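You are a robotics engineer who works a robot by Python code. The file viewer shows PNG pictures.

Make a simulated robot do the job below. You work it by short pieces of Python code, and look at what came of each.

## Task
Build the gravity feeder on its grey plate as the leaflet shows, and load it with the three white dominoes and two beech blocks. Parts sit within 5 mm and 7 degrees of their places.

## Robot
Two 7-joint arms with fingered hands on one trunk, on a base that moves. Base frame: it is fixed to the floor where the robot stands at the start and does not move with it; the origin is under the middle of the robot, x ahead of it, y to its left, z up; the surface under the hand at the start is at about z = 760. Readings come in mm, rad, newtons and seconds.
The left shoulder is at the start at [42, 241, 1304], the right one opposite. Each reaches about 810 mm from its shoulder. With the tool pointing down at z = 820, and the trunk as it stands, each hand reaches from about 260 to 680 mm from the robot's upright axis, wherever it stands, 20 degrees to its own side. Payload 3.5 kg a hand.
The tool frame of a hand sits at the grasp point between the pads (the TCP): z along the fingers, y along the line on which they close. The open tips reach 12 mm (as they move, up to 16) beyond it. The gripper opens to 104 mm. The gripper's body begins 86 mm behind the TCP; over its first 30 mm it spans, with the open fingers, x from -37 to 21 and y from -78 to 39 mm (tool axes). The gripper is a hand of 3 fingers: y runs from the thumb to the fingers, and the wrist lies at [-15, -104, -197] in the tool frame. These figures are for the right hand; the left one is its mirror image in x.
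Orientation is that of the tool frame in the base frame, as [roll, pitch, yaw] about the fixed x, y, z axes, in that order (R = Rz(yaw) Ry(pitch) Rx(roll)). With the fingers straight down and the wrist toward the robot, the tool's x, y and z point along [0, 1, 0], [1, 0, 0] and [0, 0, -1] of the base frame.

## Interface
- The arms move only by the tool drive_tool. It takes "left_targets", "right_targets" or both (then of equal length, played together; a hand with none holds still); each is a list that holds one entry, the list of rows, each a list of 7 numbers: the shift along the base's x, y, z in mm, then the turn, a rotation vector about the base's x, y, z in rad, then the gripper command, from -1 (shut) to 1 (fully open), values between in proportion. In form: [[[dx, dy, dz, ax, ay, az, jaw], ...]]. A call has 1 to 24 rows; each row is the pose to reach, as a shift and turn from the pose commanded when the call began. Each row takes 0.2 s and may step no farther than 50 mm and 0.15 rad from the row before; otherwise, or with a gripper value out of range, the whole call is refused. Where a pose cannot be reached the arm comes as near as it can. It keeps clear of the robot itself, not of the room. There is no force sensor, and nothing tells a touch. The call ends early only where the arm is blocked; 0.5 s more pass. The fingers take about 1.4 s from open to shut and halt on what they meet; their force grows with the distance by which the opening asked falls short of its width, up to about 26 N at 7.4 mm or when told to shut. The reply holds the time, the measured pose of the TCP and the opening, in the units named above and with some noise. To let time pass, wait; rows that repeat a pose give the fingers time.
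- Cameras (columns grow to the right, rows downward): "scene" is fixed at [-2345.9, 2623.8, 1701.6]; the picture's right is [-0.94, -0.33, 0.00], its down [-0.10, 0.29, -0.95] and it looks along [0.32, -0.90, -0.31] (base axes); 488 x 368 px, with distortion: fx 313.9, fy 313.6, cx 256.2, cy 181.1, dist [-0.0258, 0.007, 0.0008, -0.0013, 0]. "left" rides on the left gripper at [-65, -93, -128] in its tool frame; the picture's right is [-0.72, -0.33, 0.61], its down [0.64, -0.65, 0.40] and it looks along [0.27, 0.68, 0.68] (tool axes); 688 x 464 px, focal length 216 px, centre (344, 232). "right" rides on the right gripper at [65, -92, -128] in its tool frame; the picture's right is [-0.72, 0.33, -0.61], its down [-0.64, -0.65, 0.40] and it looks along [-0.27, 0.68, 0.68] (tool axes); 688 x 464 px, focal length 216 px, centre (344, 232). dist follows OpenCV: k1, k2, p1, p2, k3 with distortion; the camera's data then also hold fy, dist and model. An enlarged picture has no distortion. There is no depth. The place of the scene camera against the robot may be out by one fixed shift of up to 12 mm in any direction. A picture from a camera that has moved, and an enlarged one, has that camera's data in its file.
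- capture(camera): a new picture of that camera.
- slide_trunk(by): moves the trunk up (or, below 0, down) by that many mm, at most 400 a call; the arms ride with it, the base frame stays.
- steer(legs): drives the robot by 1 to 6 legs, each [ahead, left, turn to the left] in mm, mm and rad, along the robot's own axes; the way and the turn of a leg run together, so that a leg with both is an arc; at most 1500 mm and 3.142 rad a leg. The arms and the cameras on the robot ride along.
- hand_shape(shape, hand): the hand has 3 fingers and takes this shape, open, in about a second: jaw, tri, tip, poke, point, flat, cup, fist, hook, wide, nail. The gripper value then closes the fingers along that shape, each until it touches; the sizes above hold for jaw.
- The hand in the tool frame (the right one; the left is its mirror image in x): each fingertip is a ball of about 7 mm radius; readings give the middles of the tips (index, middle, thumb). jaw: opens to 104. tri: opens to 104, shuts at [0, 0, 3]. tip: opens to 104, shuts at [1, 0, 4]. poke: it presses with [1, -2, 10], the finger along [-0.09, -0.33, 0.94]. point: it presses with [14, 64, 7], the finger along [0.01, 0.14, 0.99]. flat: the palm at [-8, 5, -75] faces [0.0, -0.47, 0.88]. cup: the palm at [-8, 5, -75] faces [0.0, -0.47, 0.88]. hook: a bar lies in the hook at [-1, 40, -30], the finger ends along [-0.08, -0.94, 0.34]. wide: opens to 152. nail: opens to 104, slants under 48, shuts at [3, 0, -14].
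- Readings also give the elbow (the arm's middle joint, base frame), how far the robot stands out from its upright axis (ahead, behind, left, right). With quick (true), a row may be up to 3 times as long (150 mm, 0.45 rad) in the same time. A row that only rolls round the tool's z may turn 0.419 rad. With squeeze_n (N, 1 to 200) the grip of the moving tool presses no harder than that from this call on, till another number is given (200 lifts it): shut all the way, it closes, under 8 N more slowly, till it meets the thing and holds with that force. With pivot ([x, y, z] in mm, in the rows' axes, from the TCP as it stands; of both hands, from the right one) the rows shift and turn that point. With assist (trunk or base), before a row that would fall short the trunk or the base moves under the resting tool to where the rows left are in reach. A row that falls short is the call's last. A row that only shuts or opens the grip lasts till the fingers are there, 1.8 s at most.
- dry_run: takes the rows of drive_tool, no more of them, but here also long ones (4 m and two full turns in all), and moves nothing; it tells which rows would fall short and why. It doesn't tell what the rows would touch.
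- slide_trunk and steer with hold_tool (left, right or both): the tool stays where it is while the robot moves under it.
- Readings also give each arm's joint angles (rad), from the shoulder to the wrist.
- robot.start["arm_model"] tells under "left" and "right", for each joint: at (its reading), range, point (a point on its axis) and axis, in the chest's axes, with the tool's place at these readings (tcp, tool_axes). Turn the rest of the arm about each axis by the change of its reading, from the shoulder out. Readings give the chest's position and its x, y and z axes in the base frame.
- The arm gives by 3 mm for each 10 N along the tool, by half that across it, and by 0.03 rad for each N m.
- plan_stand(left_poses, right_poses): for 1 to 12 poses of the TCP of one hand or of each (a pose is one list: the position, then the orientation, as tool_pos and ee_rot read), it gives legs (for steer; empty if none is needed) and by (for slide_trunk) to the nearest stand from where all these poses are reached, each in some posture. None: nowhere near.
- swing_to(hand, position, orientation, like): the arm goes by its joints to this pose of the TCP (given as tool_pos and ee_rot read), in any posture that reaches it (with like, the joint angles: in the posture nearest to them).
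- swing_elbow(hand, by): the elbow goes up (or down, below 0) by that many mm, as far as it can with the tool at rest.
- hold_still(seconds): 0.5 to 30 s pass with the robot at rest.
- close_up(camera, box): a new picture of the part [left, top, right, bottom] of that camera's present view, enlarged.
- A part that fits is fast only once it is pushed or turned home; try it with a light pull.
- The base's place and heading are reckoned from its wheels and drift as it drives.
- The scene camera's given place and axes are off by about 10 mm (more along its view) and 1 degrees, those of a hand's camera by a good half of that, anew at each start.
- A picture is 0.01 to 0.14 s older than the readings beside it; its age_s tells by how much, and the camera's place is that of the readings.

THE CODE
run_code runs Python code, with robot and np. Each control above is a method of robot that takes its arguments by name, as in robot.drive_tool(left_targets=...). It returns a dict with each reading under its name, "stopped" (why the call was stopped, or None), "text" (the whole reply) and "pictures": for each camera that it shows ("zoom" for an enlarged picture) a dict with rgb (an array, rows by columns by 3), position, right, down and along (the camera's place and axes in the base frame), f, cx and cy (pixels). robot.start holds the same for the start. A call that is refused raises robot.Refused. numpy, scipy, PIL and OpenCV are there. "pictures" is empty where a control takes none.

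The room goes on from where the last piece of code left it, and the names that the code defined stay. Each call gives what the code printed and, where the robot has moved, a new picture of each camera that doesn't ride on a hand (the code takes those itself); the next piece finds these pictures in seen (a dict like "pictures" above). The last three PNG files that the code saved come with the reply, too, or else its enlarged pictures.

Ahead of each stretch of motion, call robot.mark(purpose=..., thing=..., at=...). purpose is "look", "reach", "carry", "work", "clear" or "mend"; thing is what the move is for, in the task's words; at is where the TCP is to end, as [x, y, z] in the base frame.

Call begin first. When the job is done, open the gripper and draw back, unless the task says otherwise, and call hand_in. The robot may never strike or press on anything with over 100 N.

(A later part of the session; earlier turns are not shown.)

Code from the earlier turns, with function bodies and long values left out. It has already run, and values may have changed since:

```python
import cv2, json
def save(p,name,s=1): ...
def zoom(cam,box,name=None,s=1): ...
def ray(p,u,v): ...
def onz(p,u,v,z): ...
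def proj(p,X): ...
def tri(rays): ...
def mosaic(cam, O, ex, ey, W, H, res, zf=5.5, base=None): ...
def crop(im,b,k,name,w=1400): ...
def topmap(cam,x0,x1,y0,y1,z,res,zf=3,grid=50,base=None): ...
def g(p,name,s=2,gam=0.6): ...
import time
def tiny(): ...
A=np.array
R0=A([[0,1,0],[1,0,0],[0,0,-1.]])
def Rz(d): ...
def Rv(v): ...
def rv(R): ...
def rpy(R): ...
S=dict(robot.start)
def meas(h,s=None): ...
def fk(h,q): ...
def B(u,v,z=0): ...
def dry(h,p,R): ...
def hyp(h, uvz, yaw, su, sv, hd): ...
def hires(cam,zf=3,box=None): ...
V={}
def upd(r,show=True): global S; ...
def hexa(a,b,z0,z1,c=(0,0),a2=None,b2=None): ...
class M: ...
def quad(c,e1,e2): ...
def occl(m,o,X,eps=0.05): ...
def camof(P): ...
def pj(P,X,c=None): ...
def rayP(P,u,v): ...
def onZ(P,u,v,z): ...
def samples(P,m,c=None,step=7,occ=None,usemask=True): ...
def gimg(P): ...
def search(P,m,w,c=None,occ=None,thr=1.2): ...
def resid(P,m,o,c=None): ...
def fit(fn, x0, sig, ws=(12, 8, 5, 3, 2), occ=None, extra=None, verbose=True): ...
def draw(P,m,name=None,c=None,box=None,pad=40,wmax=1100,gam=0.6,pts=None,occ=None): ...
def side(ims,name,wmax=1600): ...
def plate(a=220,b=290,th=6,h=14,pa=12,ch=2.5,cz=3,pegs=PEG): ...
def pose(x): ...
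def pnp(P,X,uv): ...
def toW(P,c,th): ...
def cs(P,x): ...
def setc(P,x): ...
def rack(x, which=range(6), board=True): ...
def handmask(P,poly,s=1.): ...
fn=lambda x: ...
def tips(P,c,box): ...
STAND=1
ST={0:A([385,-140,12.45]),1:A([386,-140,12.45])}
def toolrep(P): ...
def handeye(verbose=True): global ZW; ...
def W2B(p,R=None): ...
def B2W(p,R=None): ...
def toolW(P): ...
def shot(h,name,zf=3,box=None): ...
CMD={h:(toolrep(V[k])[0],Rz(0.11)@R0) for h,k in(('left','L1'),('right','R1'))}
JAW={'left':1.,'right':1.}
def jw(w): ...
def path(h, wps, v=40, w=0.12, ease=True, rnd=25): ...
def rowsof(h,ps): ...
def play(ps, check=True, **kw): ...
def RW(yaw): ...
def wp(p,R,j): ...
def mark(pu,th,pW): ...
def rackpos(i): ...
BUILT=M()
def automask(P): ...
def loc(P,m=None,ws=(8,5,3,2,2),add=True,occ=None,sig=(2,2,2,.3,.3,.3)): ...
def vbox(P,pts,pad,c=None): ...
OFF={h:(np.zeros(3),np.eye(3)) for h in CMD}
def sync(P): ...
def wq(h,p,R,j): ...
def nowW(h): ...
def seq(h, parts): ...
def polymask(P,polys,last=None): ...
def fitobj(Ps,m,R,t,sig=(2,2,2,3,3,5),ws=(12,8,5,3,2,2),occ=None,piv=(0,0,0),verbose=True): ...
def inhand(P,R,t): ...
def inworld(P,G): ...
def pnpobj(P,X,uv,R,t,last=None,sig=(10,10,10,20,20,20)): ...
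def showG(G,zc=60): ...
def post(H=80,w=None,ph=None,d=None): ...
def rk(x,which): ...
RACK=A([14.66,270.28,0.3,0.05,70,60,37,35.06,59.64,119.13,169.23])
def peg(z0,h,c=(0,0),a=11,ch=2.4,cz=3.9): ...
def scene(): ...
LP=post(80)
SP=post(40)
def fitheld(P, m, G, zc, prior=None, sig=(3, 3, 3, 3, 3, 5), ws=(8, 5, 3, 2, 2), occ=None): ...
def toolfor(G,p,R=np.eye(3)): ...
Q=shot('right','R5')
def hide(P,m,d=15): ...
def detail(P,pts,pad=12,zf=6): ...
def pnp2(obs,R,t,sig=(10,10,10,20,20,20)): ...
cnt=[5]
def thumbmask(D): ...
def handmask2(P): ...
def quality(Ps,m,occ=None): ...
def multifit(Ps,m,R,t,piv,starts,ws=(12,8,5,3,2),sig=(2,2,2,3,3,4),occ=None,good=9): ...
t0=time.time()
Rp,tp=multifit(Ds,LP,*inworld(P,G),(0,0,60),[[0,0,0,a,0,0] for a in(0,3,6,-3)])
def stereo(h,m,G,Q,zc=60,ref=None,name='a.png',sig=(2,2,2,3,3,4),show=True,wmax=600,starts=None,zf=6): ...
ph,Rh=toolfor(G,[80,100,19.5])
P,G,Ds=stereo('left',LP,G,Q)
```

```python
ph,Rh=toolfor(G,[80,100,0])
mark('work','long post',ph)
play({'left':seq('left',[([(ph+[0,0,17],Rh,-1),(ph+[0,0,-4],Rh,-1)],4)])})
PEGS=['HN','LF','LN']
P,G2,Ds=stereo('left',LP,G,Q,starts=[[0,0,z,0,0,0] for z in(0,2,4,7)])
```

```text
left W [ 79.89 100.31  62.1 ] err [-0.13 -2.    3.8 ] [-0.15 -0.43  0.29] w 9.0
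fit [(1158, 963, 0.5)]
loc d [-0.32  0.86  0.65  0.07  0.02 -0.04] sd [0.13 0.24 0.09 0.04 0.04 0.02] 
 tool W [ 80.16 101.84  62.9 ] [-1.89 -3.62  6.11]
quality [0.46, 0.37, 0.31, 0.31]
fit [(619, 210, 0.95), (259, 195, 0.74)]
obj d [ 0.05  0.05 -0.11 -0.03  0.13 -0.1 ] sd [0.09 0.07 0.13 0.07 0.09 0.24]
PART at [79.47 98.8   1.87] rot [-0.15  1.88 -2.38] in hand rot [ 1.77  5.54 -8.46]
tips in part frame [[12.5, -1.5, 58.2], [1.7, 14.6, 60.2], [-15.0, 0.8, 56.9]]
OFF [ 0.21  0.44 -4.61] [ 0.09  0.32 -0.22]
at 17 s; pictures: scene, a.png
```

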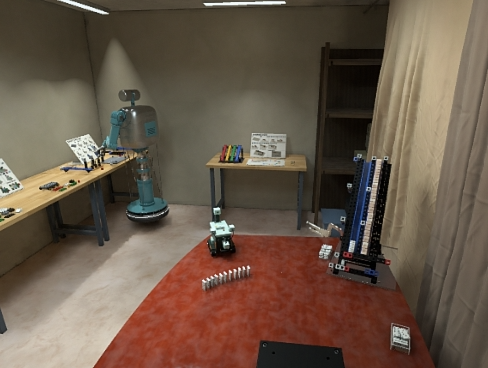

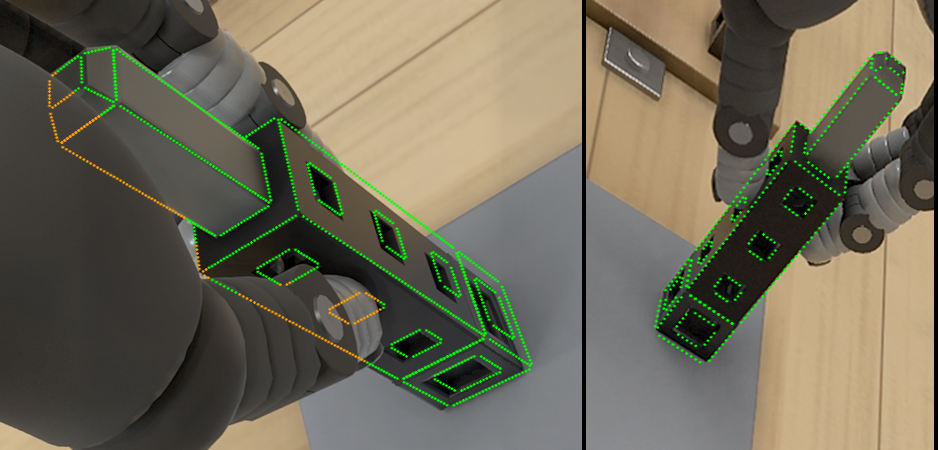

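```python
Rp,tp=multifit(Ds,LP,np.eye(3),A([80,100,0.]),(0,0,10),[[0,0,z,0,0,0] for z in(0,1.5,3)]+[[0,0,1,a,b,0] for a,b in((1,0),(-1,0),(0,1),(0,-1))],ws=(8,5,3,2))
print(tp,np.degrees(rv(Rp)))
m=LP.T(Rp,tp);foot=hexa(24,24,0,24,(80,100))
side([draw(D,M(),box=vbox(D,foot,25),wmax=700,gam=.45) for D in Ds]+[draw(Ds[0],m,box=vbox(Ds[0],foot,25),wmax=700,gam=.45)],'a.png')
```

```text
quality [0.37, 0.42, 0.51, 0.45, 0.37, 0.57, 0.37]
fit [(609, 392, 0.72), (253, 172, 0.68)]
obj d [-0.04 -0.02  0.03 -0.01  0.04 -0.  ] sd [0.08 0.06 0.12 0.05 0.08 0.18]
[ 79.61 100.96   1.42] [ 1.16  1.74 -0.57]
at 17 s; pictures: a.png
```

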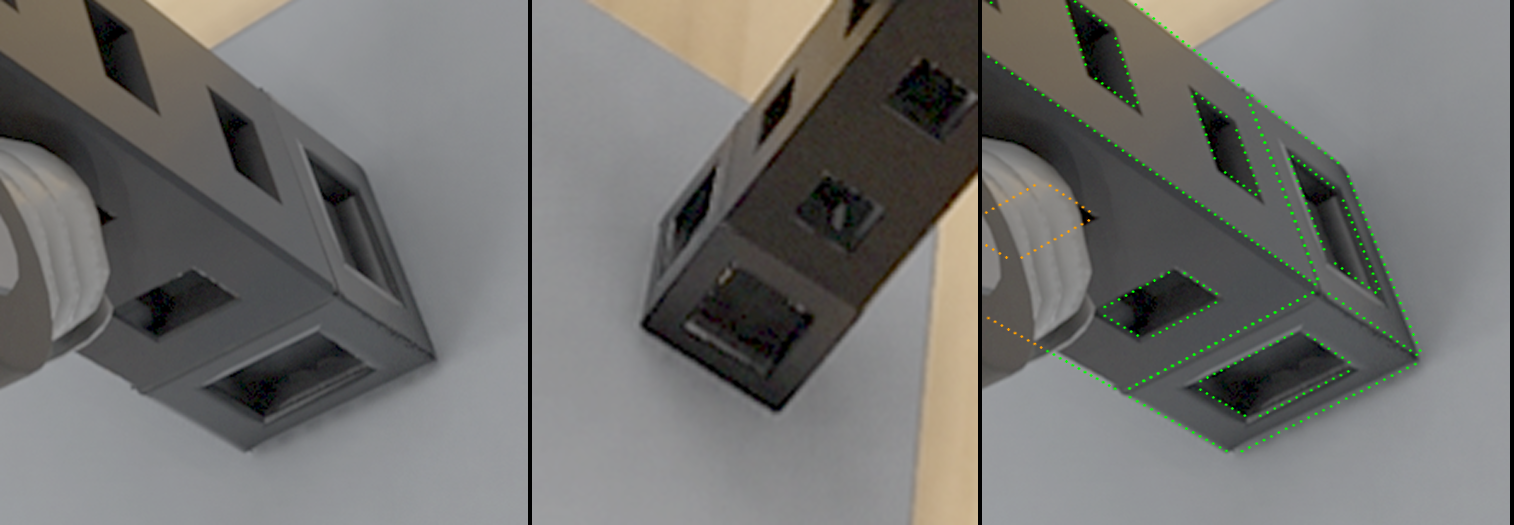

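```python
def rel(h,steps,jaw=None,**kw):
    p,R=CMD[h];j=JAW[h] if jaw is None else jaw
    return play({h:[(p+Rz(ST[STAND][2])@A(d,float),R,j) for d in steps]},**kw)
rel('left',[[-1,.7,-2],[-2,1.5,-4]])
def check(h,m,R,t,Q,piv=(0,0,10),ref=None,name='a.png',show=True,starts=None,wmax=500):
    cnt[0]+=1;P=shot(h,h[0].upper()+str(cnt[0]));held=m.T(R,t)
    automask(P);hide(P,held,60);loc(P,ref,add=False);pts=held.h.reshape(-1,3)
    D1=detail(P,pts);handmask2(D1);Ds=[D1]
    if Q is not None: Ds.append(detail(Q,pts,pad=6))
    if starts is None: starts=[[0,0,z,0,0,0] for z in(0,1.5,3)]+[[0,0,1,a,b,0] for a,b in((1.5,0),(-1.5,0),(0,1.5),(0,-1.5))]
    R,t=multifit(Ds,m,R,A(t,float),piv,starts,ws=(8,5,3,2),occ=BUILT,good=.66)
    print('PART at',t,'rot',np.degrees(rv(R)))
    if show: side([draw(D,m.T(R,t),box=[0,0,9999,9999],wmax=wmax,occ=BUILT) for D in Ds],name)
    else: tiny()
    return P,(R,t),Ds
P,T_,Ds=check('left',LP,np.eye(3),A([80,100,0.]),Q);print(S['left_fingertips'])
```

```text
left W [ 79.89 102.15  62.  ] err [ 1.75 -1.22  7.7 ] [-0.23 -0.75  0.13] w 9.2
fit [(1164, 955, 0.46)]
loc d [-0.47 -0.06 -0.29  0.06  0.08 -0.02] sd [0.12 0.23 0.09 0.03 0.04 0.02] 
 tool W [ 79.36 102.31  62.32] [-2.09 -3.87  5.97]
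quality [0.62, 0.62, 0.63, 0.47, 0.59, 0.63, 0.42]
fit [(599, 368, 0.84), (256, 209, 0.53)]
obj d [-0.01  0.    0.01  0.01  0.01  0.11] sd [0.06 0.05 0.11 0.05 0.06 0.17]
PART at [ 79.6  100.79   1.19] rot [ 0.36  1.26 -1.45]
[[-6.2, 12.8, 4.3], [12.6, 4.5, 1.2], [0.1, -14.0, 2.8]]
at 17 s; pictures: scene, a.png
```

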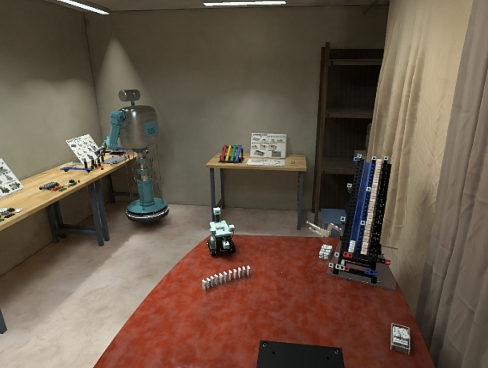

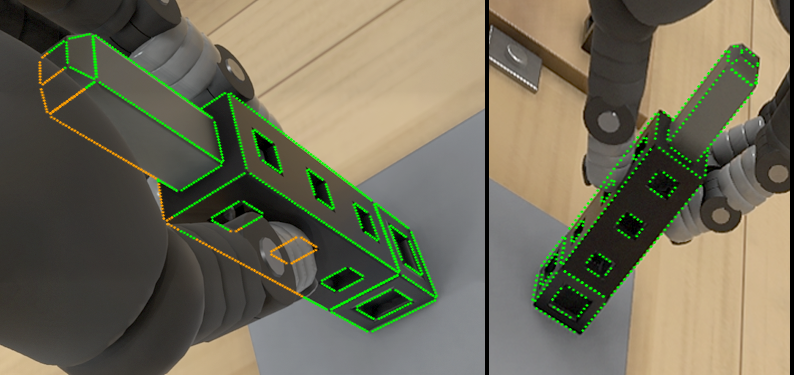

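```python
OFF['left']=(A([1.79,-.7,.81]),Rv(np.radians([.21,-.18,-.27])))
pt,Rt=toolW(P);Dpre=Ds[1]
play({'left':seq('left',[([(A([79,102.3,62.7+2.5]),Rh,-1)],4)])})
P,T2,Ds=check('left',LP,*T_,Q,starts=[[0,0,z,0,0,0] for z in(0,1.5,3)]);print(S['left_fingertips'])
```

```text
left W [ 77.29 101.51  63.2 ] err [-3.29 -0.45 -2.81] [ 0.05 -0.12  0.11] w 9.1
fit [(1182, 979, 0.51)]
loc d [ 0.89  0.23  0.08  0.14 -0.02 -0.07] sd [0.12 0.24 0.1  0.04 0.04 0.02] 
 tool W [ 79.13 101.71  63.66] [-1.72 -3.38  5.99]
quality [0.63, 0.62, 0.45]
fit [(600, 386, 0.79), (261, 223, 0.49)]
obj d [ 0.01 -0.02  0.03 -0.01 -0.01 -0.18] sd [0.07 0.06 0.11 0.05 0.07 0.19]
PART at [ 79.17 100.55   2.65] rot [ 1.23  0.67 -2.36]
[[-6.1, 14.0, 4.3], [11.8, 5.5, 2.4], [0.1, -14.0, 2.8]]
at 19 s; pictures: scene, a.png
```

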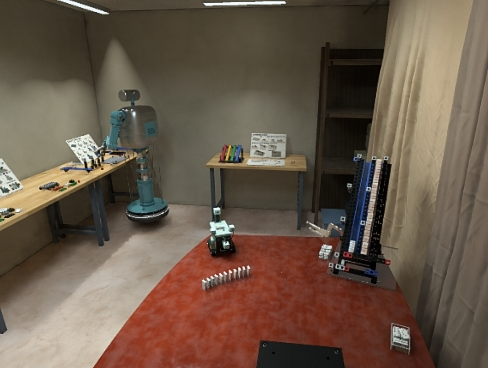

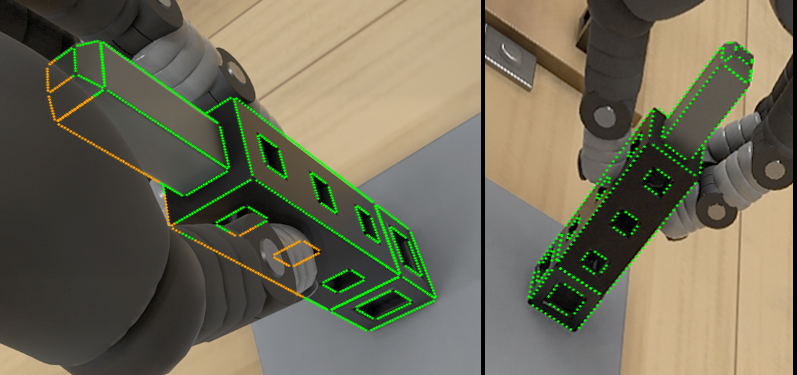

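```python
def ortho(P,u0,u1,v0,v1,z,res=0.25):
    U,Vv=np.meshgrid(np.arange(u1,u0,-res),np.arange(v1,v0,-res),indexing='ij');q=pj(P,np.stack([U,Vv,U*0+z],-1)).astype(np.float32)
    return cv2.remap(P['rgb'],q[...,0],q[...,1],cv2.INTER_LINEAR)
def hp(a):
    a=a.astype(np.float32).mean(-1);a=cv2.GaussianBlur(a,(0,0),2)-cv2.GaussianBlur(a,(0,0),12);return a
for box in((-14,14,45,135),(-14,14,-135,-45)):
  for a,b in(('L1','R5'),('L1','L5'),('L5','R5'),('L0','L5'),('L1','L9')):
    if b not in V: continue
    out=[]
    for z in (0,):
        ia,ib=hp(ortho(V[a],*box,z)),hp(ortho(V[b],*box,z))
        r=cv2.matchTemplate(ia,ib[12:-12,12:-12],cv2.TM_CCOEFF_NORMED);j=np.unravel_index(r.argmax(),r.shape)
        c=A([(box[0]+box[1])/2,(box[2]+box[3])/2,0]);sh=-(A(j)-12)*.25
        X,e=tri([(V[a]['t'],(c+[sh[0],sh[1],0]-V[a]['t'])/np.linalg.norm(c+[sh[0],sh[1],0]-V[a]['t'])),(V[b]['t'],(c-V[b]['t'])/np.linalg.norm(c-V[b]['t']))])
        print(a,b,round(float(r.max()),2),sh,'z',round(X[2],2),e)
foot=hexa(24,24,-2,24,(80,100))
side([draw(D,M(),box=vbox(D,foot,15),wmax=700,gam=.45) for D in(Dpre,Ds[1])],'a.png')
```

```text
L1 R5 0.99 [ 0.25 -1.25] z 0.9 [0.11, 0.11]
L1 L5 0.99 [ 0.5 -0.5] z 1.72 [0.13, 0.13]
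L5 R5 0.98 [ 0.   -0.75] z 0.69 [0.04, 0.04]
L0 L5 0.99 [ 0.25 -1.5 ] z 2.09 [0.05, 0.05]
L1 L9 0.99 [ 0.5  -0.75] z 2.04 [0.1, 0.1]
L1 R5 1.0 [ 0.25 -0.75] z 0.57 [0.12, 0.12]
L1 L5 0.01 [ 1.5 -3. ] z 5.97 [1.37, 1.37]
L5 R5 0.01 [-1.  2.] z -1.39 [0.59, 0.59]
L0 L5 0.21 [-3. -3.] z 6.28 [1.76, 1.76]
L1 L9 0.01 [-3. -3.] z -23.59 [0.39, 0.39]
at 19 s; pictures: a.png
```

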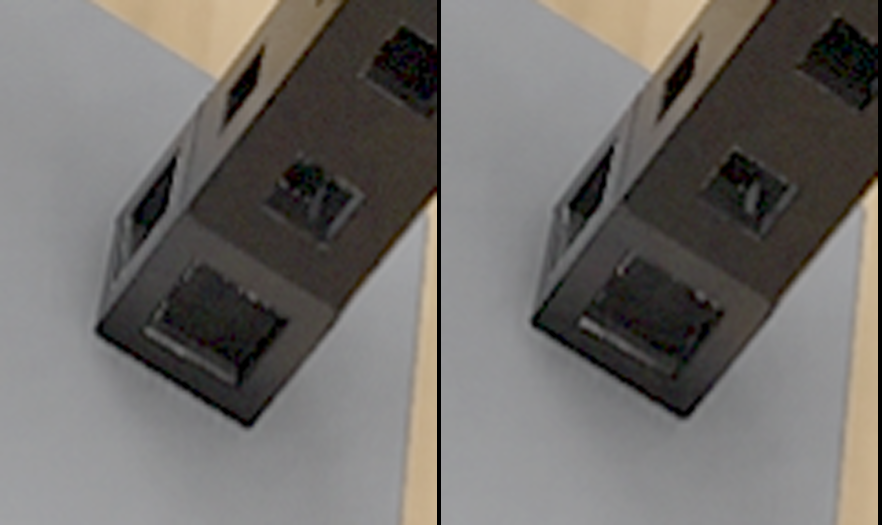

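```python
rel('left',[[0,0,3]])
P,T3,Ds=check('left',LP,*T2,Q,starts=[[0,0,z,0,0,0] for z in(0,1.5,3)],show=False)
```

```text
left W [ 78.98 100.82  68.4 ] err [-1.49 -0.75 -0.61] [ 0.07 -0.17 -0.01] w 9.0
fit [(1190, 995, 0.5)]
loc d [ 0.04  0.38 -0.39  0.    0.06 -0.02] sd [0.13 0.24 0.1  0.04 0.04 0.02] 
 tool W [ 79.35 100.99  68.01] [-1.73 -3.45  5.98]
quality [0.4, 0.6, 0.6]
fit [(604, 318, 0.69), (261, 226, 0.52)]
obj d [ 0.    0.03 -0.    0.02 -0.01 -0.02] sd [0.07 0.06 0.12 0.05 0.07 0.21]
PART at [ 78.96 100.6    6.43] rot [ 1.81  0.92 -2.  ]
at 19 s; pictures: scene, t.png
```

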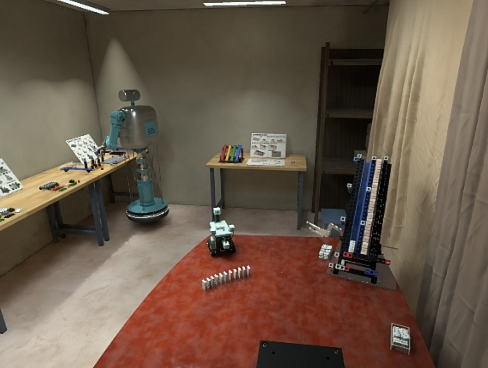

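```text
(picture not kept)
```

```python
mark('mend','long post',[79,102,84])
G=inhand(P,*T3);sync(P)
ph,Rh=toolfor(G,[80,100,22]);p,R=nowW('left')
play({'left':seq('left',[([(p+[0,0,10],R,-1),(ph,Rh,-1)],6)])})
P,G,Ds=stereo('left',LP,G,Q)
```

```text
OFF [1.16 0.51 1.  ] [-0.04  0.12 -0.08]
left W [ 79.67 102.1   85.6 ] err [-0.8  -0.66  1.07] [-0.1  -0.16 -0.14] w 9.2
fit [(1322, 1105, 0.49)]
loc d [-0.01  0.93 -0.68 -0.02  0.05  0.01] sd [0.12 0.22 0.1  0.03 0.03 0.02] 
 tool W [ 79.68 102.84  85.13] [-3.63 -4.22  7.77]
quality [0.25, 0.21, 0.36, 0.18, 0.24, 0.16, 0.25, 0.15, 0.44]
fit [(574, 178, 1.12), (246, 182, 0.55)]
obj d [ 0.03  0.04  0.03 -0.11 -0.01 -0.4 ] sd [0.08 0.07 0.13 0.09 0.07 0.3 ]
PART at [81.51 98.71 24.7 ] rot [ -0.61  -2.27 -15.41] in hand rot [  2.29   2.46 -23.21]
tips in part frame [[15.4, -1.1, 56.8], [1.1, 14.9, 57.6], [-14.2, -0.7, 58.2]]
OFF [ 0.95 -0.07 -0.59] [0.08 0.07 0.17]
at 21 s; pictures: scene, a.png
```

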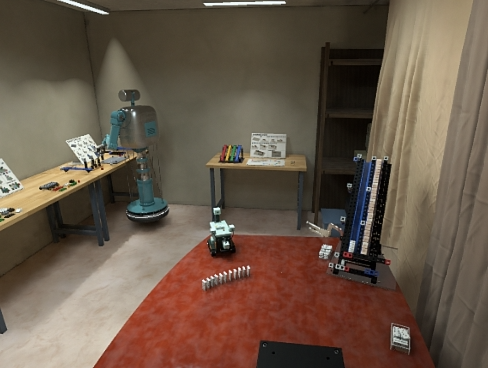

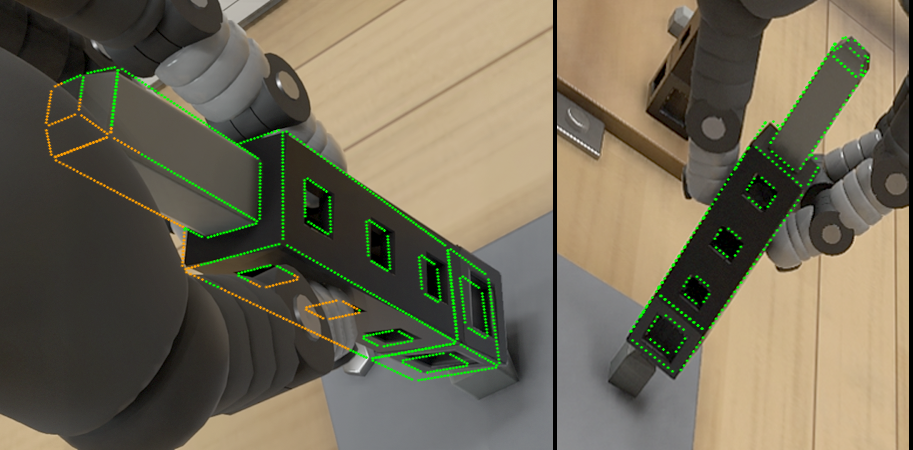

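```python
print(S['left_fingertips'])
rel('left',[[0,0,0],[0,0,0]],squeeze_n=10);print(S['left_fingertips'])
yaws=[[0,0,0,a,0,c] for c in(0,8,16,-8) for a in(0,2.5,-2.5)]
P,G,Ds=stereo('left',LP,G,Q,starts=yaws)
```

```text
[[-10.0, 12.7, 4.6], [10.3, 5.9, 2.6], [2.0, -14.3, 1.7]]
left W [ 79.72 102.29  85.4 ] err [-0.8  -0.46  0.87] [ 0.04 -0.05 -0.26] w 9.6
[[-6.6, 12.5, 4.1], [10.0, 7.1, 2.5], [-1.3, -15.5, 3.5]]
fit [(1325, 1097, 0.48)]
loc d [-0.01  0.94 -0.72 -0.02  0.05  0.01] sd [0.12 0.22 0.1  0.03 0.03 0.02] 
 tool W [ 79.78 103.05  84.93] [-3.56 -4.23  7.75]
quality [0.26, 0.26, 0.28, 0.41, 0.25, 0.63, 0.48, 0.33, 0.64]
fit [(552, 331, 0.45), (277, 236, 0.48)]
obj d [ 0.01 -0.01 -0.04 -0.   -0.04 -0.34] sd [0.08 0.05 0.12 0.05 0.05 0.19]
PART at [83.37 95.59 23.76] rot [-3.22 -4.22 -1.87] in hand rot [-0.01  0.3  -9.62]
tips in part frame [[14.2, -0.5, 57.6], [6.1, 15.0, 59.1], [-14.3, 0.1, 58.0]]
OFF [ 0.91 -0.3  -0.4 ] [0.01 0.06 0.18]
at 21 s; pictures: scene, a.png
```

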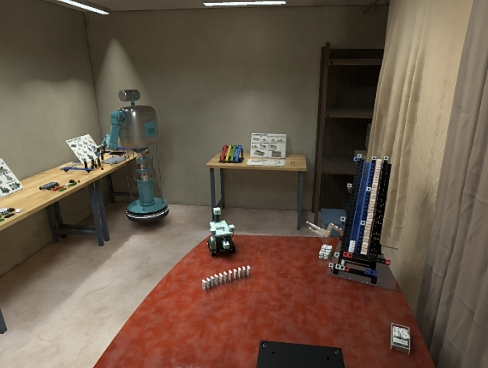

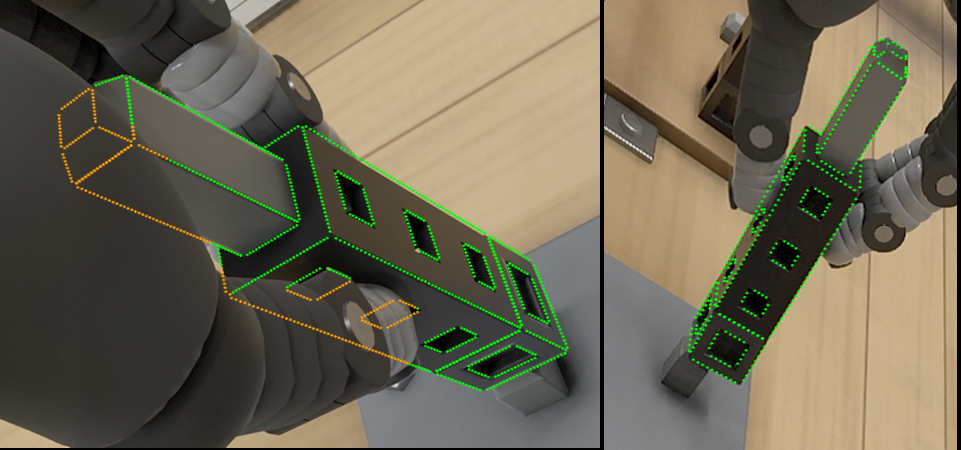

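```python
ph,Rh=toolfor(G,[80,100.3,20.5])
play({'left':seq('left',[([(ph,Rh,-1)],4)])});print(S['left_fingertips'])
P,G,Ds=stereo('left',LP,G,Q)
```

```text
left W [ 80.84 103.17  83.9 ] err [-0.58 -0.75  2.2 ] [ 0.1   0.02 -0.37] w 9.6
[[-6.6, 12.5, 4.1], [10.0, 7.1, 2.5], [-1.3, -15.5, 3.5]]
fit [(1342, 1152, 0.52)]
loc d [ 0.65  0.64 -0.11  0.12  0.07  0.03] sd [0.13 0.23 0.11 0.04 0.04 0.01] 
 tool W [ 80.97 103.33  83.31] [ 0.18 -0.29  9.57]
quality [0.66]
fit [(552, 344, 0.5), (269, 244, 0.48)]
obj d [ 0.   -0.   -0.01 -0.01 -0.01 -0.12] sd [0.07 0.07 0.13 0.05 0.06 0.19]
PART at [80.22 99.35 21.38] rot [-0.14  0.14 -0.95] in hand rot [ -0.31   0.44 -10.52]
tips in part frame [[14.1, -0.3, 57.9], [5.7, 15.0, 59.5], [-14.4, -0.2, 58.3]]
OFF [ 0.48  0.56 -1.6 ] [-0.15  0.01  0.24]
at 22 s; pictures: scene, a.png
```

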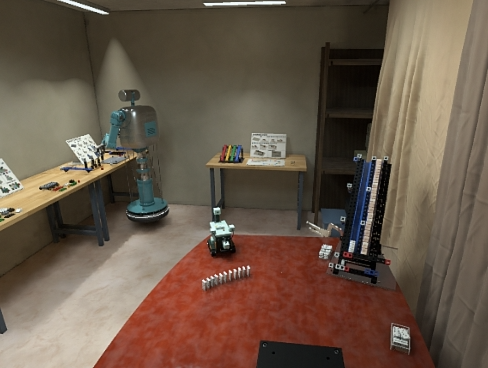

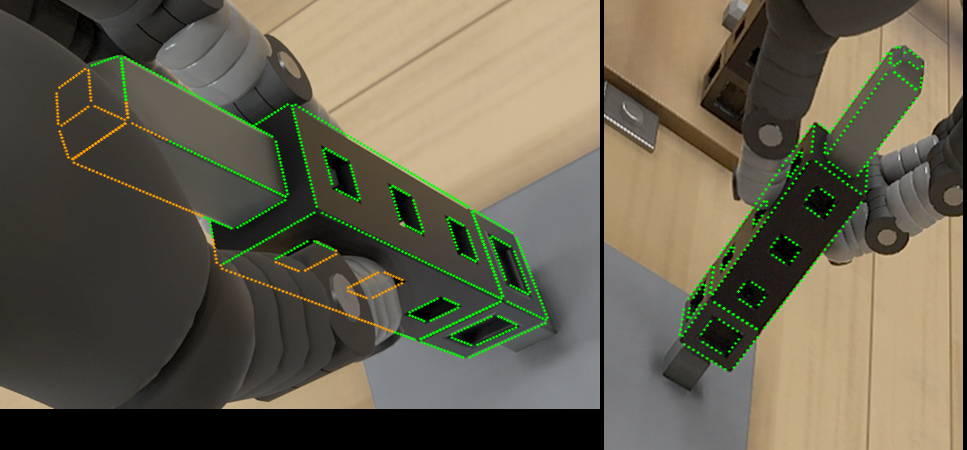

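```python
ph,Rh=toolfor(G,[80,100.2,1])
mark('work','long post',ph)
play({'left':seq('left',[([(ph+[0,0,17],Rh,-1),(ph+[0,0,-1.5],Rh,-1)],5)])})
P,T_,Ds=check('left',LP,np.eye(3),A([80,100,1.]),Q,show=False)
rel('left',[[-.5,.4,-3],[-1,.8,-6],[-1.6,1.3,-10],[-1.6,1.3,-10]],squeeze_n=20);print(S['left_fingertips'])
P,T_,Ds=check('left',LP,np.eye(3),A([80,100,1.]),Q)
```

```text
left W [ 81.26 103.69  62.8 ] err [ 0.3  -0.75  2.97] [-0.11 -0.08 -0.17] w 11.3
fit [(1286, 1068, 0.51)]
loc d [0.1  0.55 0.79 0.09 0.19 0.03] sd [0.12 0.22 0.11 0.04 0.04 0.02] 
 tool W [ 81.26 103.96  62.91] [ 0.06 -0.47 10.63]
quality [0.61, 0.65, 0.65, 0.54, 0.64, 0.63, 0.45]
fit [(557, 347, 0.67), (254, 220, 0.46)]
obj d [ 0.   -0.01 -0.   -0.01  0.01 -0.14] sd [0.06 0.07 0.14 0.06 0.06 0.2 ]
PART at [ 79.62 100.65   1.88] rot [ 0.12  0.96 -0.12]
left W [ 78.98 104.51  58.  ] err [-0.25 -1.36  8.17] [-0.12 -0.34 -0.11] w 8.8
[[-8.6, 11.9, 3.5], [10.0, 3.6, 1.5], [2.2, -16.1, 3.4]]
fit [(1268, 1072, 0.52)]
loc d [ 0.51 -0.08 -0.2   0.05  0.08  0.01] sd [0.12 0.22 0.1  0.03 0.03 0.02] 
 tool W [ 80.44 104.23  58.14] [-0.09 -0.67 10.75]
quality [0.59, 0.59, 0.58, 0.44, 0.58, 0.55, 0.57]
fit [(566, 328, 0.89), (258, 193, 0.64)]
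obj d [ 0.01  0.03 -0.02  0.02  0.    0.01] sd [0.07 0.07 0.15 0.06 0.06 0.17]
PART at [ 79.74 100.88   1.01] rot [ 0.04  0.6  -2.15]
at 25 s; pictures: scene, t.png, a.png
```

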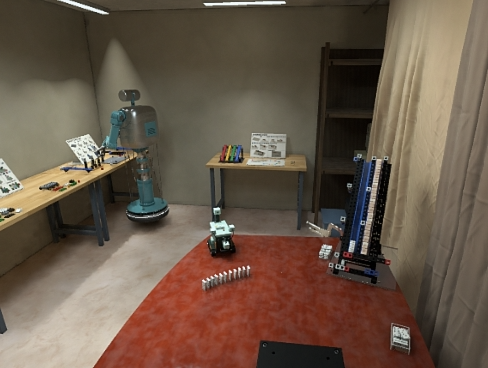

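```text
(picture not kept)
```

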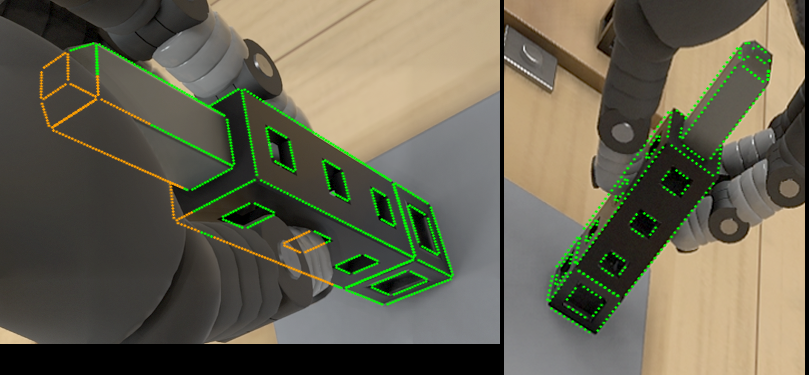

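```python
rel('left',[[1,-.8,4],[1.6,-1.3,8],[1.6,-1.3,11]],squeeze_n=10);print(S['left_fingertips'])
P,T2,Ds=check('left',LP,*T_,Q,starts=[[0,0,z,0,0,0] for z in(0,1.5,3,4.5)],show=False)
```

```text
left W [ 79.56 103.87  61.3 ] err [-1.4  -0.95  0.47] [-0.   -0.04 -0.17] w 8.8
[[-5.6, 14.2, 4.5], [11.0, 6.3, 2.2], [2.1, -15.8, 3.6]]
fit [(1270, 1044, 0.5)]
loc d [ 1.09  0.16 -0.49  0.04  0.21 -0.  ] sd [0.12 0.22 0.11 0.04 0.03 0.02] 
 tool W [ 80.99 103.63  60.3 ] [ 0.17 -0.31 10.69]
quality [0.63, 0.64, 0.64, 0.4]
fit [(567, 356, 0.74), (258, 237, 0.36)]
obj d [ 0.04  0.04 -0.08  0.03 -0.03 -0.02] sd [0.06 0.06 0.13 0.06 0.06 0.19]
PART at [ 79.25 100.74   2.38] rot [ 0.07  1.87 -1.94]
at 26 s; pictures: scene, t.png
```

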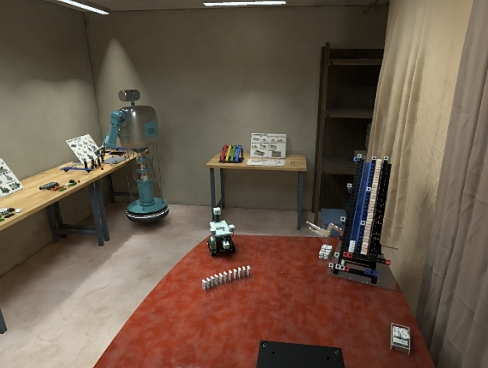

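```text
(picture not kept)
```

```python
OFF['left']=(A([1.0,0,0.]),np.eye(3))
mark('work','long post',[80,103,57])
rel('left',[[-.6,0,-2],[-1,0,-4]])
BUILT=LP.T(np.eye(3),A([80,100,.8]))
p,R=nowW('left');pC=rackpos(2)
mark('clear','long post',p+[0,0,85])
play({'left':seq('left',[('jaw',jw(46)),([(p+[0,0,85],R,jw(46))],35)])})
mark('reach','long post',pC+[0,-2.5,63])
play({'left':seq('left',[([(pC+[0,-60,150],RW(0),jw(44)),(pC+[0,-2.5,135],RW(0),jw(44))],45)])})
def look(h,ref=None,**k):
    cnt[0]+=1;P=shot(h,h[0].upper()+str(cnt[0]));loc(P,ref,**k);sync(P);return P
P=look('left')
D=detail(Q,BUILT.h.reshape(-1,3));r=fitobj([D],LP,np.eye(3),A([80,100.5,1.]),sig=(.5,.5,.5,2,2,3),ws=(5,3,2));print(r[1],np.degrees(rv(r[0])))
draw(D,LP.T(*r),'a.png',wmax=500);
```

```text
left W [ 80.17 102.5   58.5 ] err [ 0.48 -1.93  1.67] [-0.09 -0.13 -0.17] w 9.2
left W [ 79.87 102.98 143.4 ] err [ 0.08 -1.53  1.57] [-0.   -0.04 -0.28] w 46.1
left W [ 85.68 386.36 138.8 ] err [ 0.42 -1.2   3.5 ] [-0.12 -0.24  0.16] w 44.1
fit [(1758, 1439, 0.53)]
loc d [ 1.07 -0.14  1.16 -0.08  0.22  0.09] sd [0.1  0.1  0.08 0.03 0.03 0.02] 
 tool W [ 86.36 386.05 139.73] [-0.29  0.09  0.28]
OFF [-1.15  1.36 -4.43] [ 0.31 -0.02 -0.28]
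fit [(265, 236, 0.26)]
obj d [-0.71  0.38  0.26 -0.73  0.13 -3.43] sd [0.17 0.4  0.35 0.36 0.14 0.5 ]
[ 79.29 100.88   1.26] [-0.73  0.13 -3.43]
at 31 s; pictures: scene, a.png
```

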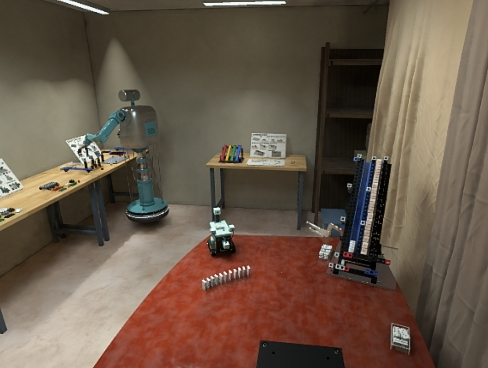

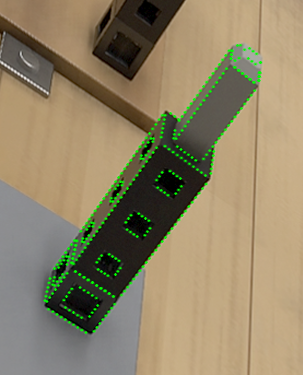

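```python
BUILT=LP.T(Rz(-3),A([79.6,100.5,1]))
tg=pC+[0,-2.5,63]
play({'left':seq('left',[([(tg+[0,0,50],RW(0),jw(42)),(tg,RW(0),jw(40))],25),('jaw',-1)])},squeeze_n=8);print(S['left_fingertips'])
ONRACK=[0,3,4,5]
cnt[0]+=1;P=shot('left','L%d'%cnt[0]);G=inhand(P,np.eye(3),pC)
P,G,Ds=stereo('left',LP,G,None)
```

```text
left W [ 82.24 387.95  59.6 ] err [-1.13 -1.75  0.73] [ 0.24 -0.07  0.04] w 17.1
[[-6.0, 13.0, 3.2], [11.2, 14.4, 3.6], [0.9, -17.5, 3.3]]
fit [(2075, 1207, 0.67)]
loc d [ 0.37 -0.39  0.04 -0.15 -0.09  0.14] sd [0.08 0.06 0.04 0.02 0.03 0.02] 
 tool W [ 82.85 387.51  59.91] [ 0.18 -0.15 -0.16]
quality [0.25, 0.22, 0.25, 0.27, 0.24, 0.18, 0.18, 0.19, 0.23]
fit [(495, 179, 0.65)]
obj d [ 0.24  0.19 -0.38 -0.07  0.09  0.19] sd [0.6  0.39 0.93 0.17 0.26 0.32]
PART at [ 81.79 390.05  -0.51] rot [-0.28  2.89  1.92] in hand rot [-0.47  3.04  2.08]
tips in part frame [[10.9, -9.3, 57.8], [12.9, 7.9, 57.7], [-19.3, -1.3, 56.2]]
OFF [ 0.44  2.05 -1.04] [ 0.1   0.08 -0.12]
at 34 s; pictures: scene, a.png
```

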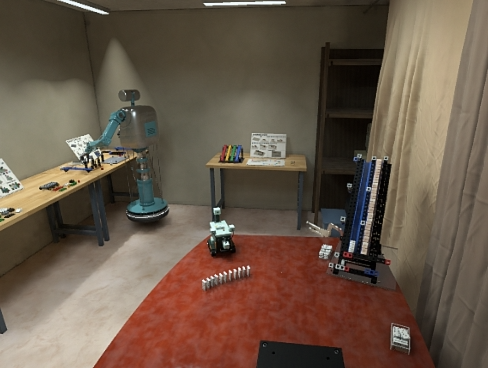

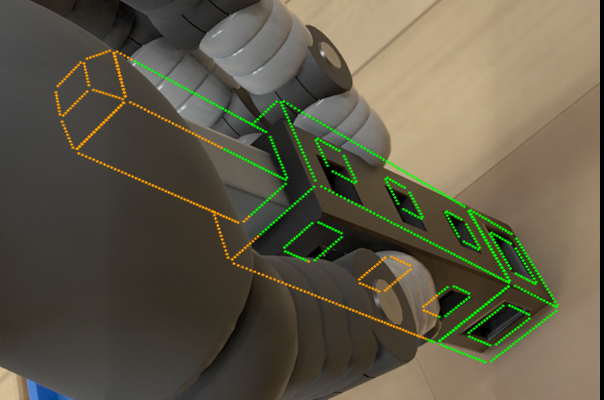

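```python
Rp,tp=multifit(Ds,LP,np.eye(3),pC,(0,0,0),[[0,0,0,a,b,0] for b in(-2,-4,-6) for a in(0,2,-2)],sig=(1,1,.5,3,3,4));print(tp-pC,np.degrees(rv(Rp)));G=inhand(P,Rp,tp);showG(G)
OFF['left']=(A([1,1,-.5]),np.eye(3))
p,R=nowW('left')
ph,Rh=toolfor(G,[-80,100,30],Rz(-90))
mark('carry','long post',ph)
play({'left':seq('left',[([(p+[0,0,20],R,-1)],10),([(p+[0,0,85],R,-1),([40,330,190],RW(-20),-1),([-50,200,190],RW(-65),-1),(ph+[0,10,40],Rh,-1),(ph,Rh,-1)],40)])});print(S['left_fingertips'])
P,G,Ds=stereo('left',LP,G,Q)
```

```text
quality [0.58, 0.29, 0.6, 0.6, 0.35, 0.41, 0.45, 0.33, 0.27]
fit [(452, 320, 0.73)]
obj d [-0.02 -0.03  0.05 -0.01 -0.04  0.07] sd [0.15 0.11 0.37 0.08 0.12 0.2 ]
[-0.73 -0.71  0.02] [-1.07 -2.2   1.02]
in hand: base [ 1.93  0.81 59.59] grip pt [ 3.22 -1.35 -0.35] rot [-1.25 -2.05  1.19]
left W [-82.98 100.63  87.2 ] err [-1.17  0.9  -1.83] [ 0.18  0.12 -0.13] w 15.9
[[-6.0, 13.0, 3.2], [11.1, 12.7, 4.1], [0.9, -17.5, 3.3]]
fit [(606, 538, 0.39)]
loc d [-0.23  1.44 -0.22 -0.05 -0.05 -0.  ] sd [0.49 0.28 0.5  0.07 0.12 0.04] 
 tool W [-82.8  101.65  86.7 ] [  2.59   0.88 -91.21]
quality [0.41, 0.4, 0.34, 0.36, 0.31, 0.35, 0.32, 0.39, 0.43]
fit [(458, 272, 0.78), (366, 163, 0.84)]
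obj d [-0.01  0.02  0.04 -0.01  0.01 -0.15] sd [0.04 0.07 0.09 0.07 0.06 0.18]
PART at [-80.25 105.09  28.38] rot [  0.69   1.35 -92.4 ] in hand rot [-1.47 -0.94 -1.2 ]
tips in part frame [[15.3, -8.5, 54.8], [14.6, 8.6, 54.3], [-15.3, -2.2, 55.4]]
OFF [ 1.21 -1.94  2.33] [-0.12 -0.19  0.03]
at 39 s; pictures: scene, a.png
```

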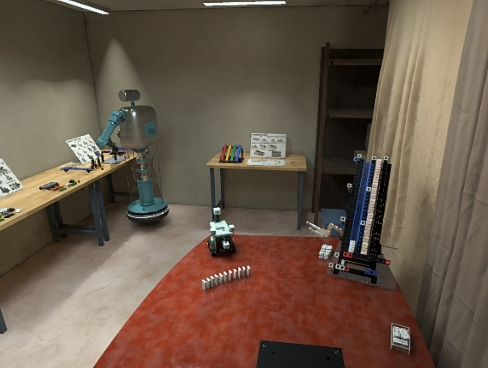

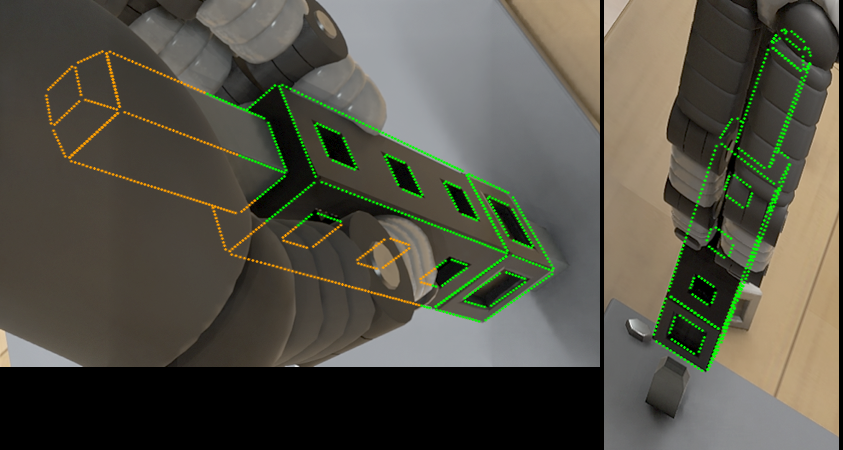

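```python
handeye()
def insert(h,m,G,Q,tp,Rt,zclear,thing,zc=60,tol=1.3,press=2.0,ref=None,v=5,**k):
    tp=A(tp,float);ax=Rt[:,2]
    ph,Rh=toolfor(G,tp+ax*zclear,Rt)
    play({h:seq(h,[([(ph,Rh,-1)],5)])})
    P,G,Ds=stereo(h,m,G,Q,zc=zc,ref=ref,**k);R,t=inworld(P,G);e=t-tp;e-=ax*(e@ax)
    if np.linalg.norm(e)>2.5 or np.degrees(np.linalg.norm(rv(R@Rt.T)))>4: print('NOT ALIGNED',e);return P,G,False
    ph,Rh=toolfor(G,tp,Rt);mark('work',thing,ph)
    play({h:seq(h,[([(ph+ax*(zclear-3),Rh,-1),(ph-ax*press,Rh,-1)],v)])})
    return P,G,True
sync(P)
P,G,ok=insert('left',LP,G,Q,[-80,100.3,1],Rz(-90),20,'long post')
if ok:
    PEGS=['LF','LN'];P,T_,Ds=check('left',LP,Rz(-90),A([-80,100,1.]),Q,name='b.png')
```

```text
L [ 3.38  3.34 -0.59  0.26 -0.16 -0.21] [0.48 0.55 0.89 0.07 0.06 0.08]
R [-2.37  8.45  1.09 -0.01 -0.25 -0.11] [0.83 0.92 1.02 0.15 0.15 0.15]
z,tilt [768.46  -0.    -0.05] stand [ 390.14 -140.54   12.69]
OFF [ 0.82 -0.98  2.37] [-0.13 -0.19  0.04]
left W [-83.91  97.34  81.54] err [-1.69  0.04 -0.19] [-0.03  0.03 -0.  ] w 15.9
fit [(610, 568, 0.39)]
loc d [ 0.12  0.45 -0.57  0.   -0.08 -0.06] sd [0.44 0.26 0.5  0.07 0.12 0.04] 
 tool W [-82.98  96.37  80.76] [  1.71  -0.76 -88.81]
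quality [0.42, 0.43, 0.38, 0.42, 0.38, 0.29, 0.36, 0.43, 0.45]
fit [(461, 285, 0.71), (364, 171, 0.71)]
obj d [-0.06  0.08  0.13 -0.06 -0.05  0.05] sd [0.04 0.06 0.09 0.07 0.05 0.18]
PART at [-80.21  98.57  22.5 ] rot [ -0.11  -0.28 -89.95] in hand rot [-1.47 -0.86 -1.13]
tips in part frame [[15.5, -8.3, 54.7], [14.9, 8.8, 54.2], [-15.1, -2.0, 55.2]]
OFF [0.57 0.7  0.98] [ 0.16 -0.02  0.07]
left W [-82.41  97.62  60.54] err [-0.27 -0.86  2.32] [0.05 0.06 0.05] w 16.0
fit [(602, 564, 0.43)]
loc d [ 0.95  0.19 -0.61  0.   -0.01 -0.02] sd [0.38 0.24 0.52 0.07 0.12 0.04] 
 tool W [-81.92  97.57  59.74] [  2.03  -0.25 -88.85]
quality [0.38, 0.4, 0.37, 0.35, 0.45, 0.45, 0.27]
fit [(453, 302, 0.71), (307, 125, 0.5)]
obj d [-0.02  0.02  0.1  -0.09 -0.03  0.16] sd [0.05 0.07 0.12 0.09 0.06 0.2 ]
PART at [-80.74 100.47   2.63] rot [ -1.53   0.06 -89.41]
at 41 s; pictures: scene, a.png, b.png
```

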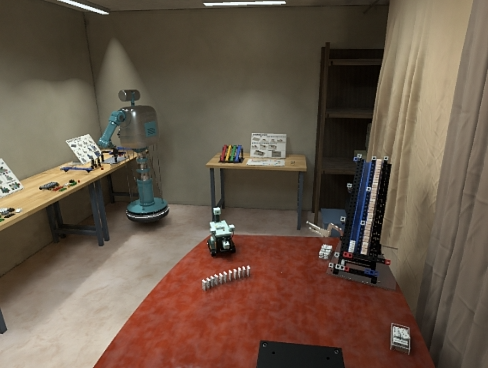

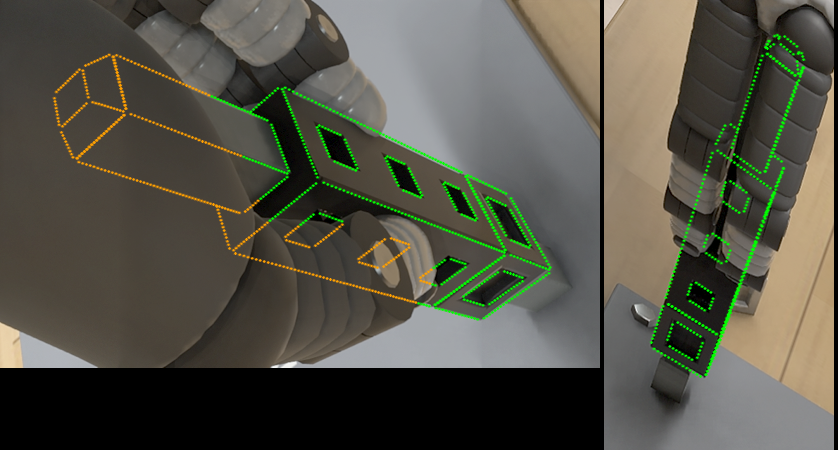

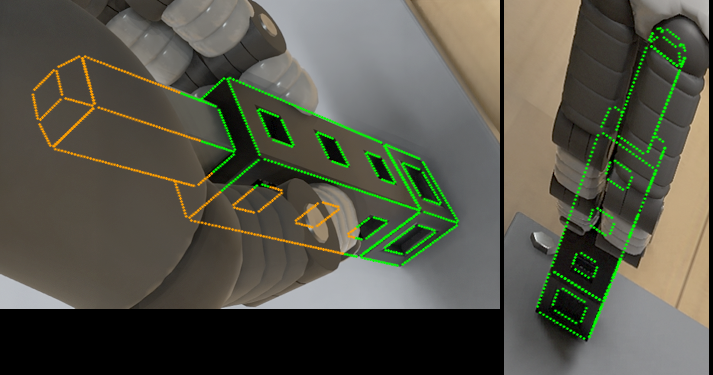

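```python
rel('left',[[0,0,-2.5]])
BUILT=BUILT+LP.T(np.eye(3),A([-80.3,100.4,1]))
p,R=nowW('left');pE=rackpos(4)
mark('clear','long post',p+[0,0,85])
play({'left':seq('left',[('jaw',jw(44)),([(p+[0,0,88],R,jw(44))],35)])})
OFF['left']=(A([1,.5,0.]),np.eye(3))
mark('reach','short post',pE+[0,-2.5,24])
play({'left':seq('left',[([([-50,200,155],RW(-55),jw(42)),(pE+[-5,-10,140],RW(-5),jw(42)),(pE+[0,-2.5,100],RW(0),jw(42)),(pE+[0,-2.5,95],RW(0),jw(42))],[45,45,30,5])])})
P=look('left')
D=detail(Q,LP.T(np.eye(3),A([-80,100,1])).h.reshape(-1,3));r=fitobj([D],LP,np.eye(3),A([-80,100.5,1.]),sig=(.5,.5,.5,2,2,3),ws=(5,3,2));print(r[1],np.degrees(rv(r[0])))
side([draw(D,LP.T(*r),wmax=500),draw(P,rack(RACK,ONRACK,False),wmax=700)],'a.png')
```

```text
left W [-82.85  96.59  58.34] err [-0.47 -1.96  2.62] [-0.03 -0.08 -0.12] w 16.4
left W [-85.42  97.48 143.54] err [-3.17 -1.66 -0.18] [0.16 0.09 0.  ] w 42.3
left W [ 15.5  328.55  96.24] err [-0.3   0.45  0.94] [0.11 0.29 0.04] w 42.6
fit [(1386, 1083, 0.57)]
loc d [ 0.61 -1.17 -0.39 -0.02  0.03 -0.02] sd [0.15 0.12 0.12 0.03 0.04 0.02] 
 tool W [ 16.03 326.78  95.51] [ 0.2   0.28 -0.05]
OFF [-0.6   1.16 -0.21] [-0.14 -0.32  0.05]
fit [(343, 316, 0.16)]
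obj d [-0.86  0.33  0.5  -0.4  -0.07  1.09] sd [0.08 0.39 0.34 0.28 0.06 0.3 ]
[-80.86 100.83   1.5 ] [-0.4  -0.07  1.09]
at 47 s; pictures: scene, a.png
```

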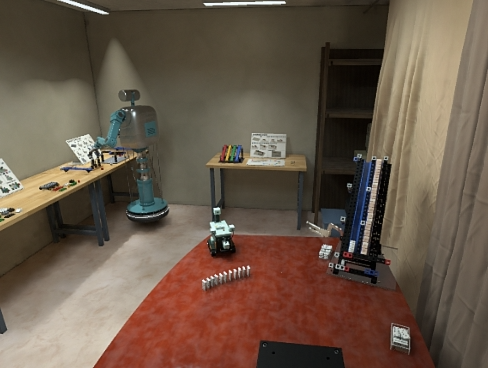

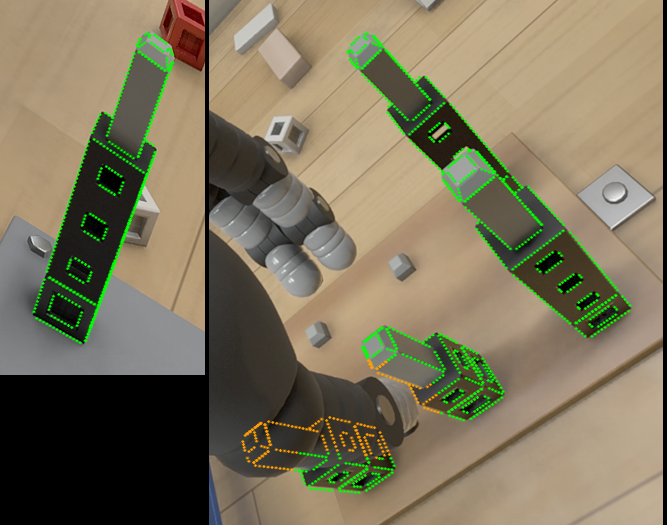

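```python
tg=pE+[1,-2.5,24.5]
play({'left':seq('left',[([(tg+[0,0,45],RW(0),jw(40)),(tg,RW(0),jw(40))],25),('jaw',-1)])},squeeze_n=8);print(S['left_fingertips'])
ONRACK=[0,3,5]
G=(R0.T,A([2.5,-1.5,24.5]))
p,R=nowW('left');ph,Rh=toolfor(G,[80,-100,32])
mark('carry','short post',ph)
play({'left':seq('left',[([(p+[0,0,20],R,-1)],10),([(p+[0,0,110],R,-1),([12,290,155],R,-1),([10,60,150],R,-1),(ph+[-15,25,45],Rh,-1),(ph+[0,0,4],Rh,-1),(ph,Rh,-1)],[40,40,45,45,30,4])])});print(S['left_fingertips'])
P,G,Ds=stereo('left',SP,G,Q,zc=22)
```

```text
left W [ 14.95 329.29  25.84] err [-0.37  0.17  1.26] [ 0.03  0.02 -0.01] w 16.1
[[-5.7, 14.1, 4.0], [10.3, 15.2, 3.6], [0.1, -17.5, 3.3]]
left W [  79.86 -102.2    56.84] err [-1.06 -1.23  0.56] [ 0.03  0.02 -0.01] w 0.0
[[-7.2, 3.8, 5.3], [11.8, 2.9, 2.8], [-0.3, -4.2, 2.7]]
fit [(715, 600, 0.45)]
loc d [ 0.36 -0.84 -1.67  0.19 -0.01 -0.09] sd [0.23 0.13 0.3  0.04 0.08 0.03] 
 tool W [  81.07 -103.13   55.46] [-0.05 -0.39  0.05]
quality [0.14, 0.12, 0.14, 0.15, 0.13, 0.13, 0.14, 0.14, 0.14]
fit [(297, 52, 0.89), (227, 65, 0.92)]
obj d [-0.05 -0.02  0.03 -0.03 -0.07  0.28] sd [0.24 0.2  0.37 0.31 0.3  0.7 ]
PART at [  78.54 -100.51   31.64] rot [0.34 2.13 1.8 ] in hand rot [0.4  2.52 1.75]
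tips in part frame [[5.4, -9.9, 18.8], [4.9, 9.1, 21.2], [-2.5, -2.7, 21.0]]
OFF [-0.33  1.87  0.83] [-0.17  0.07  0.  ]
at 54 s; pictures: scene, a.png
```

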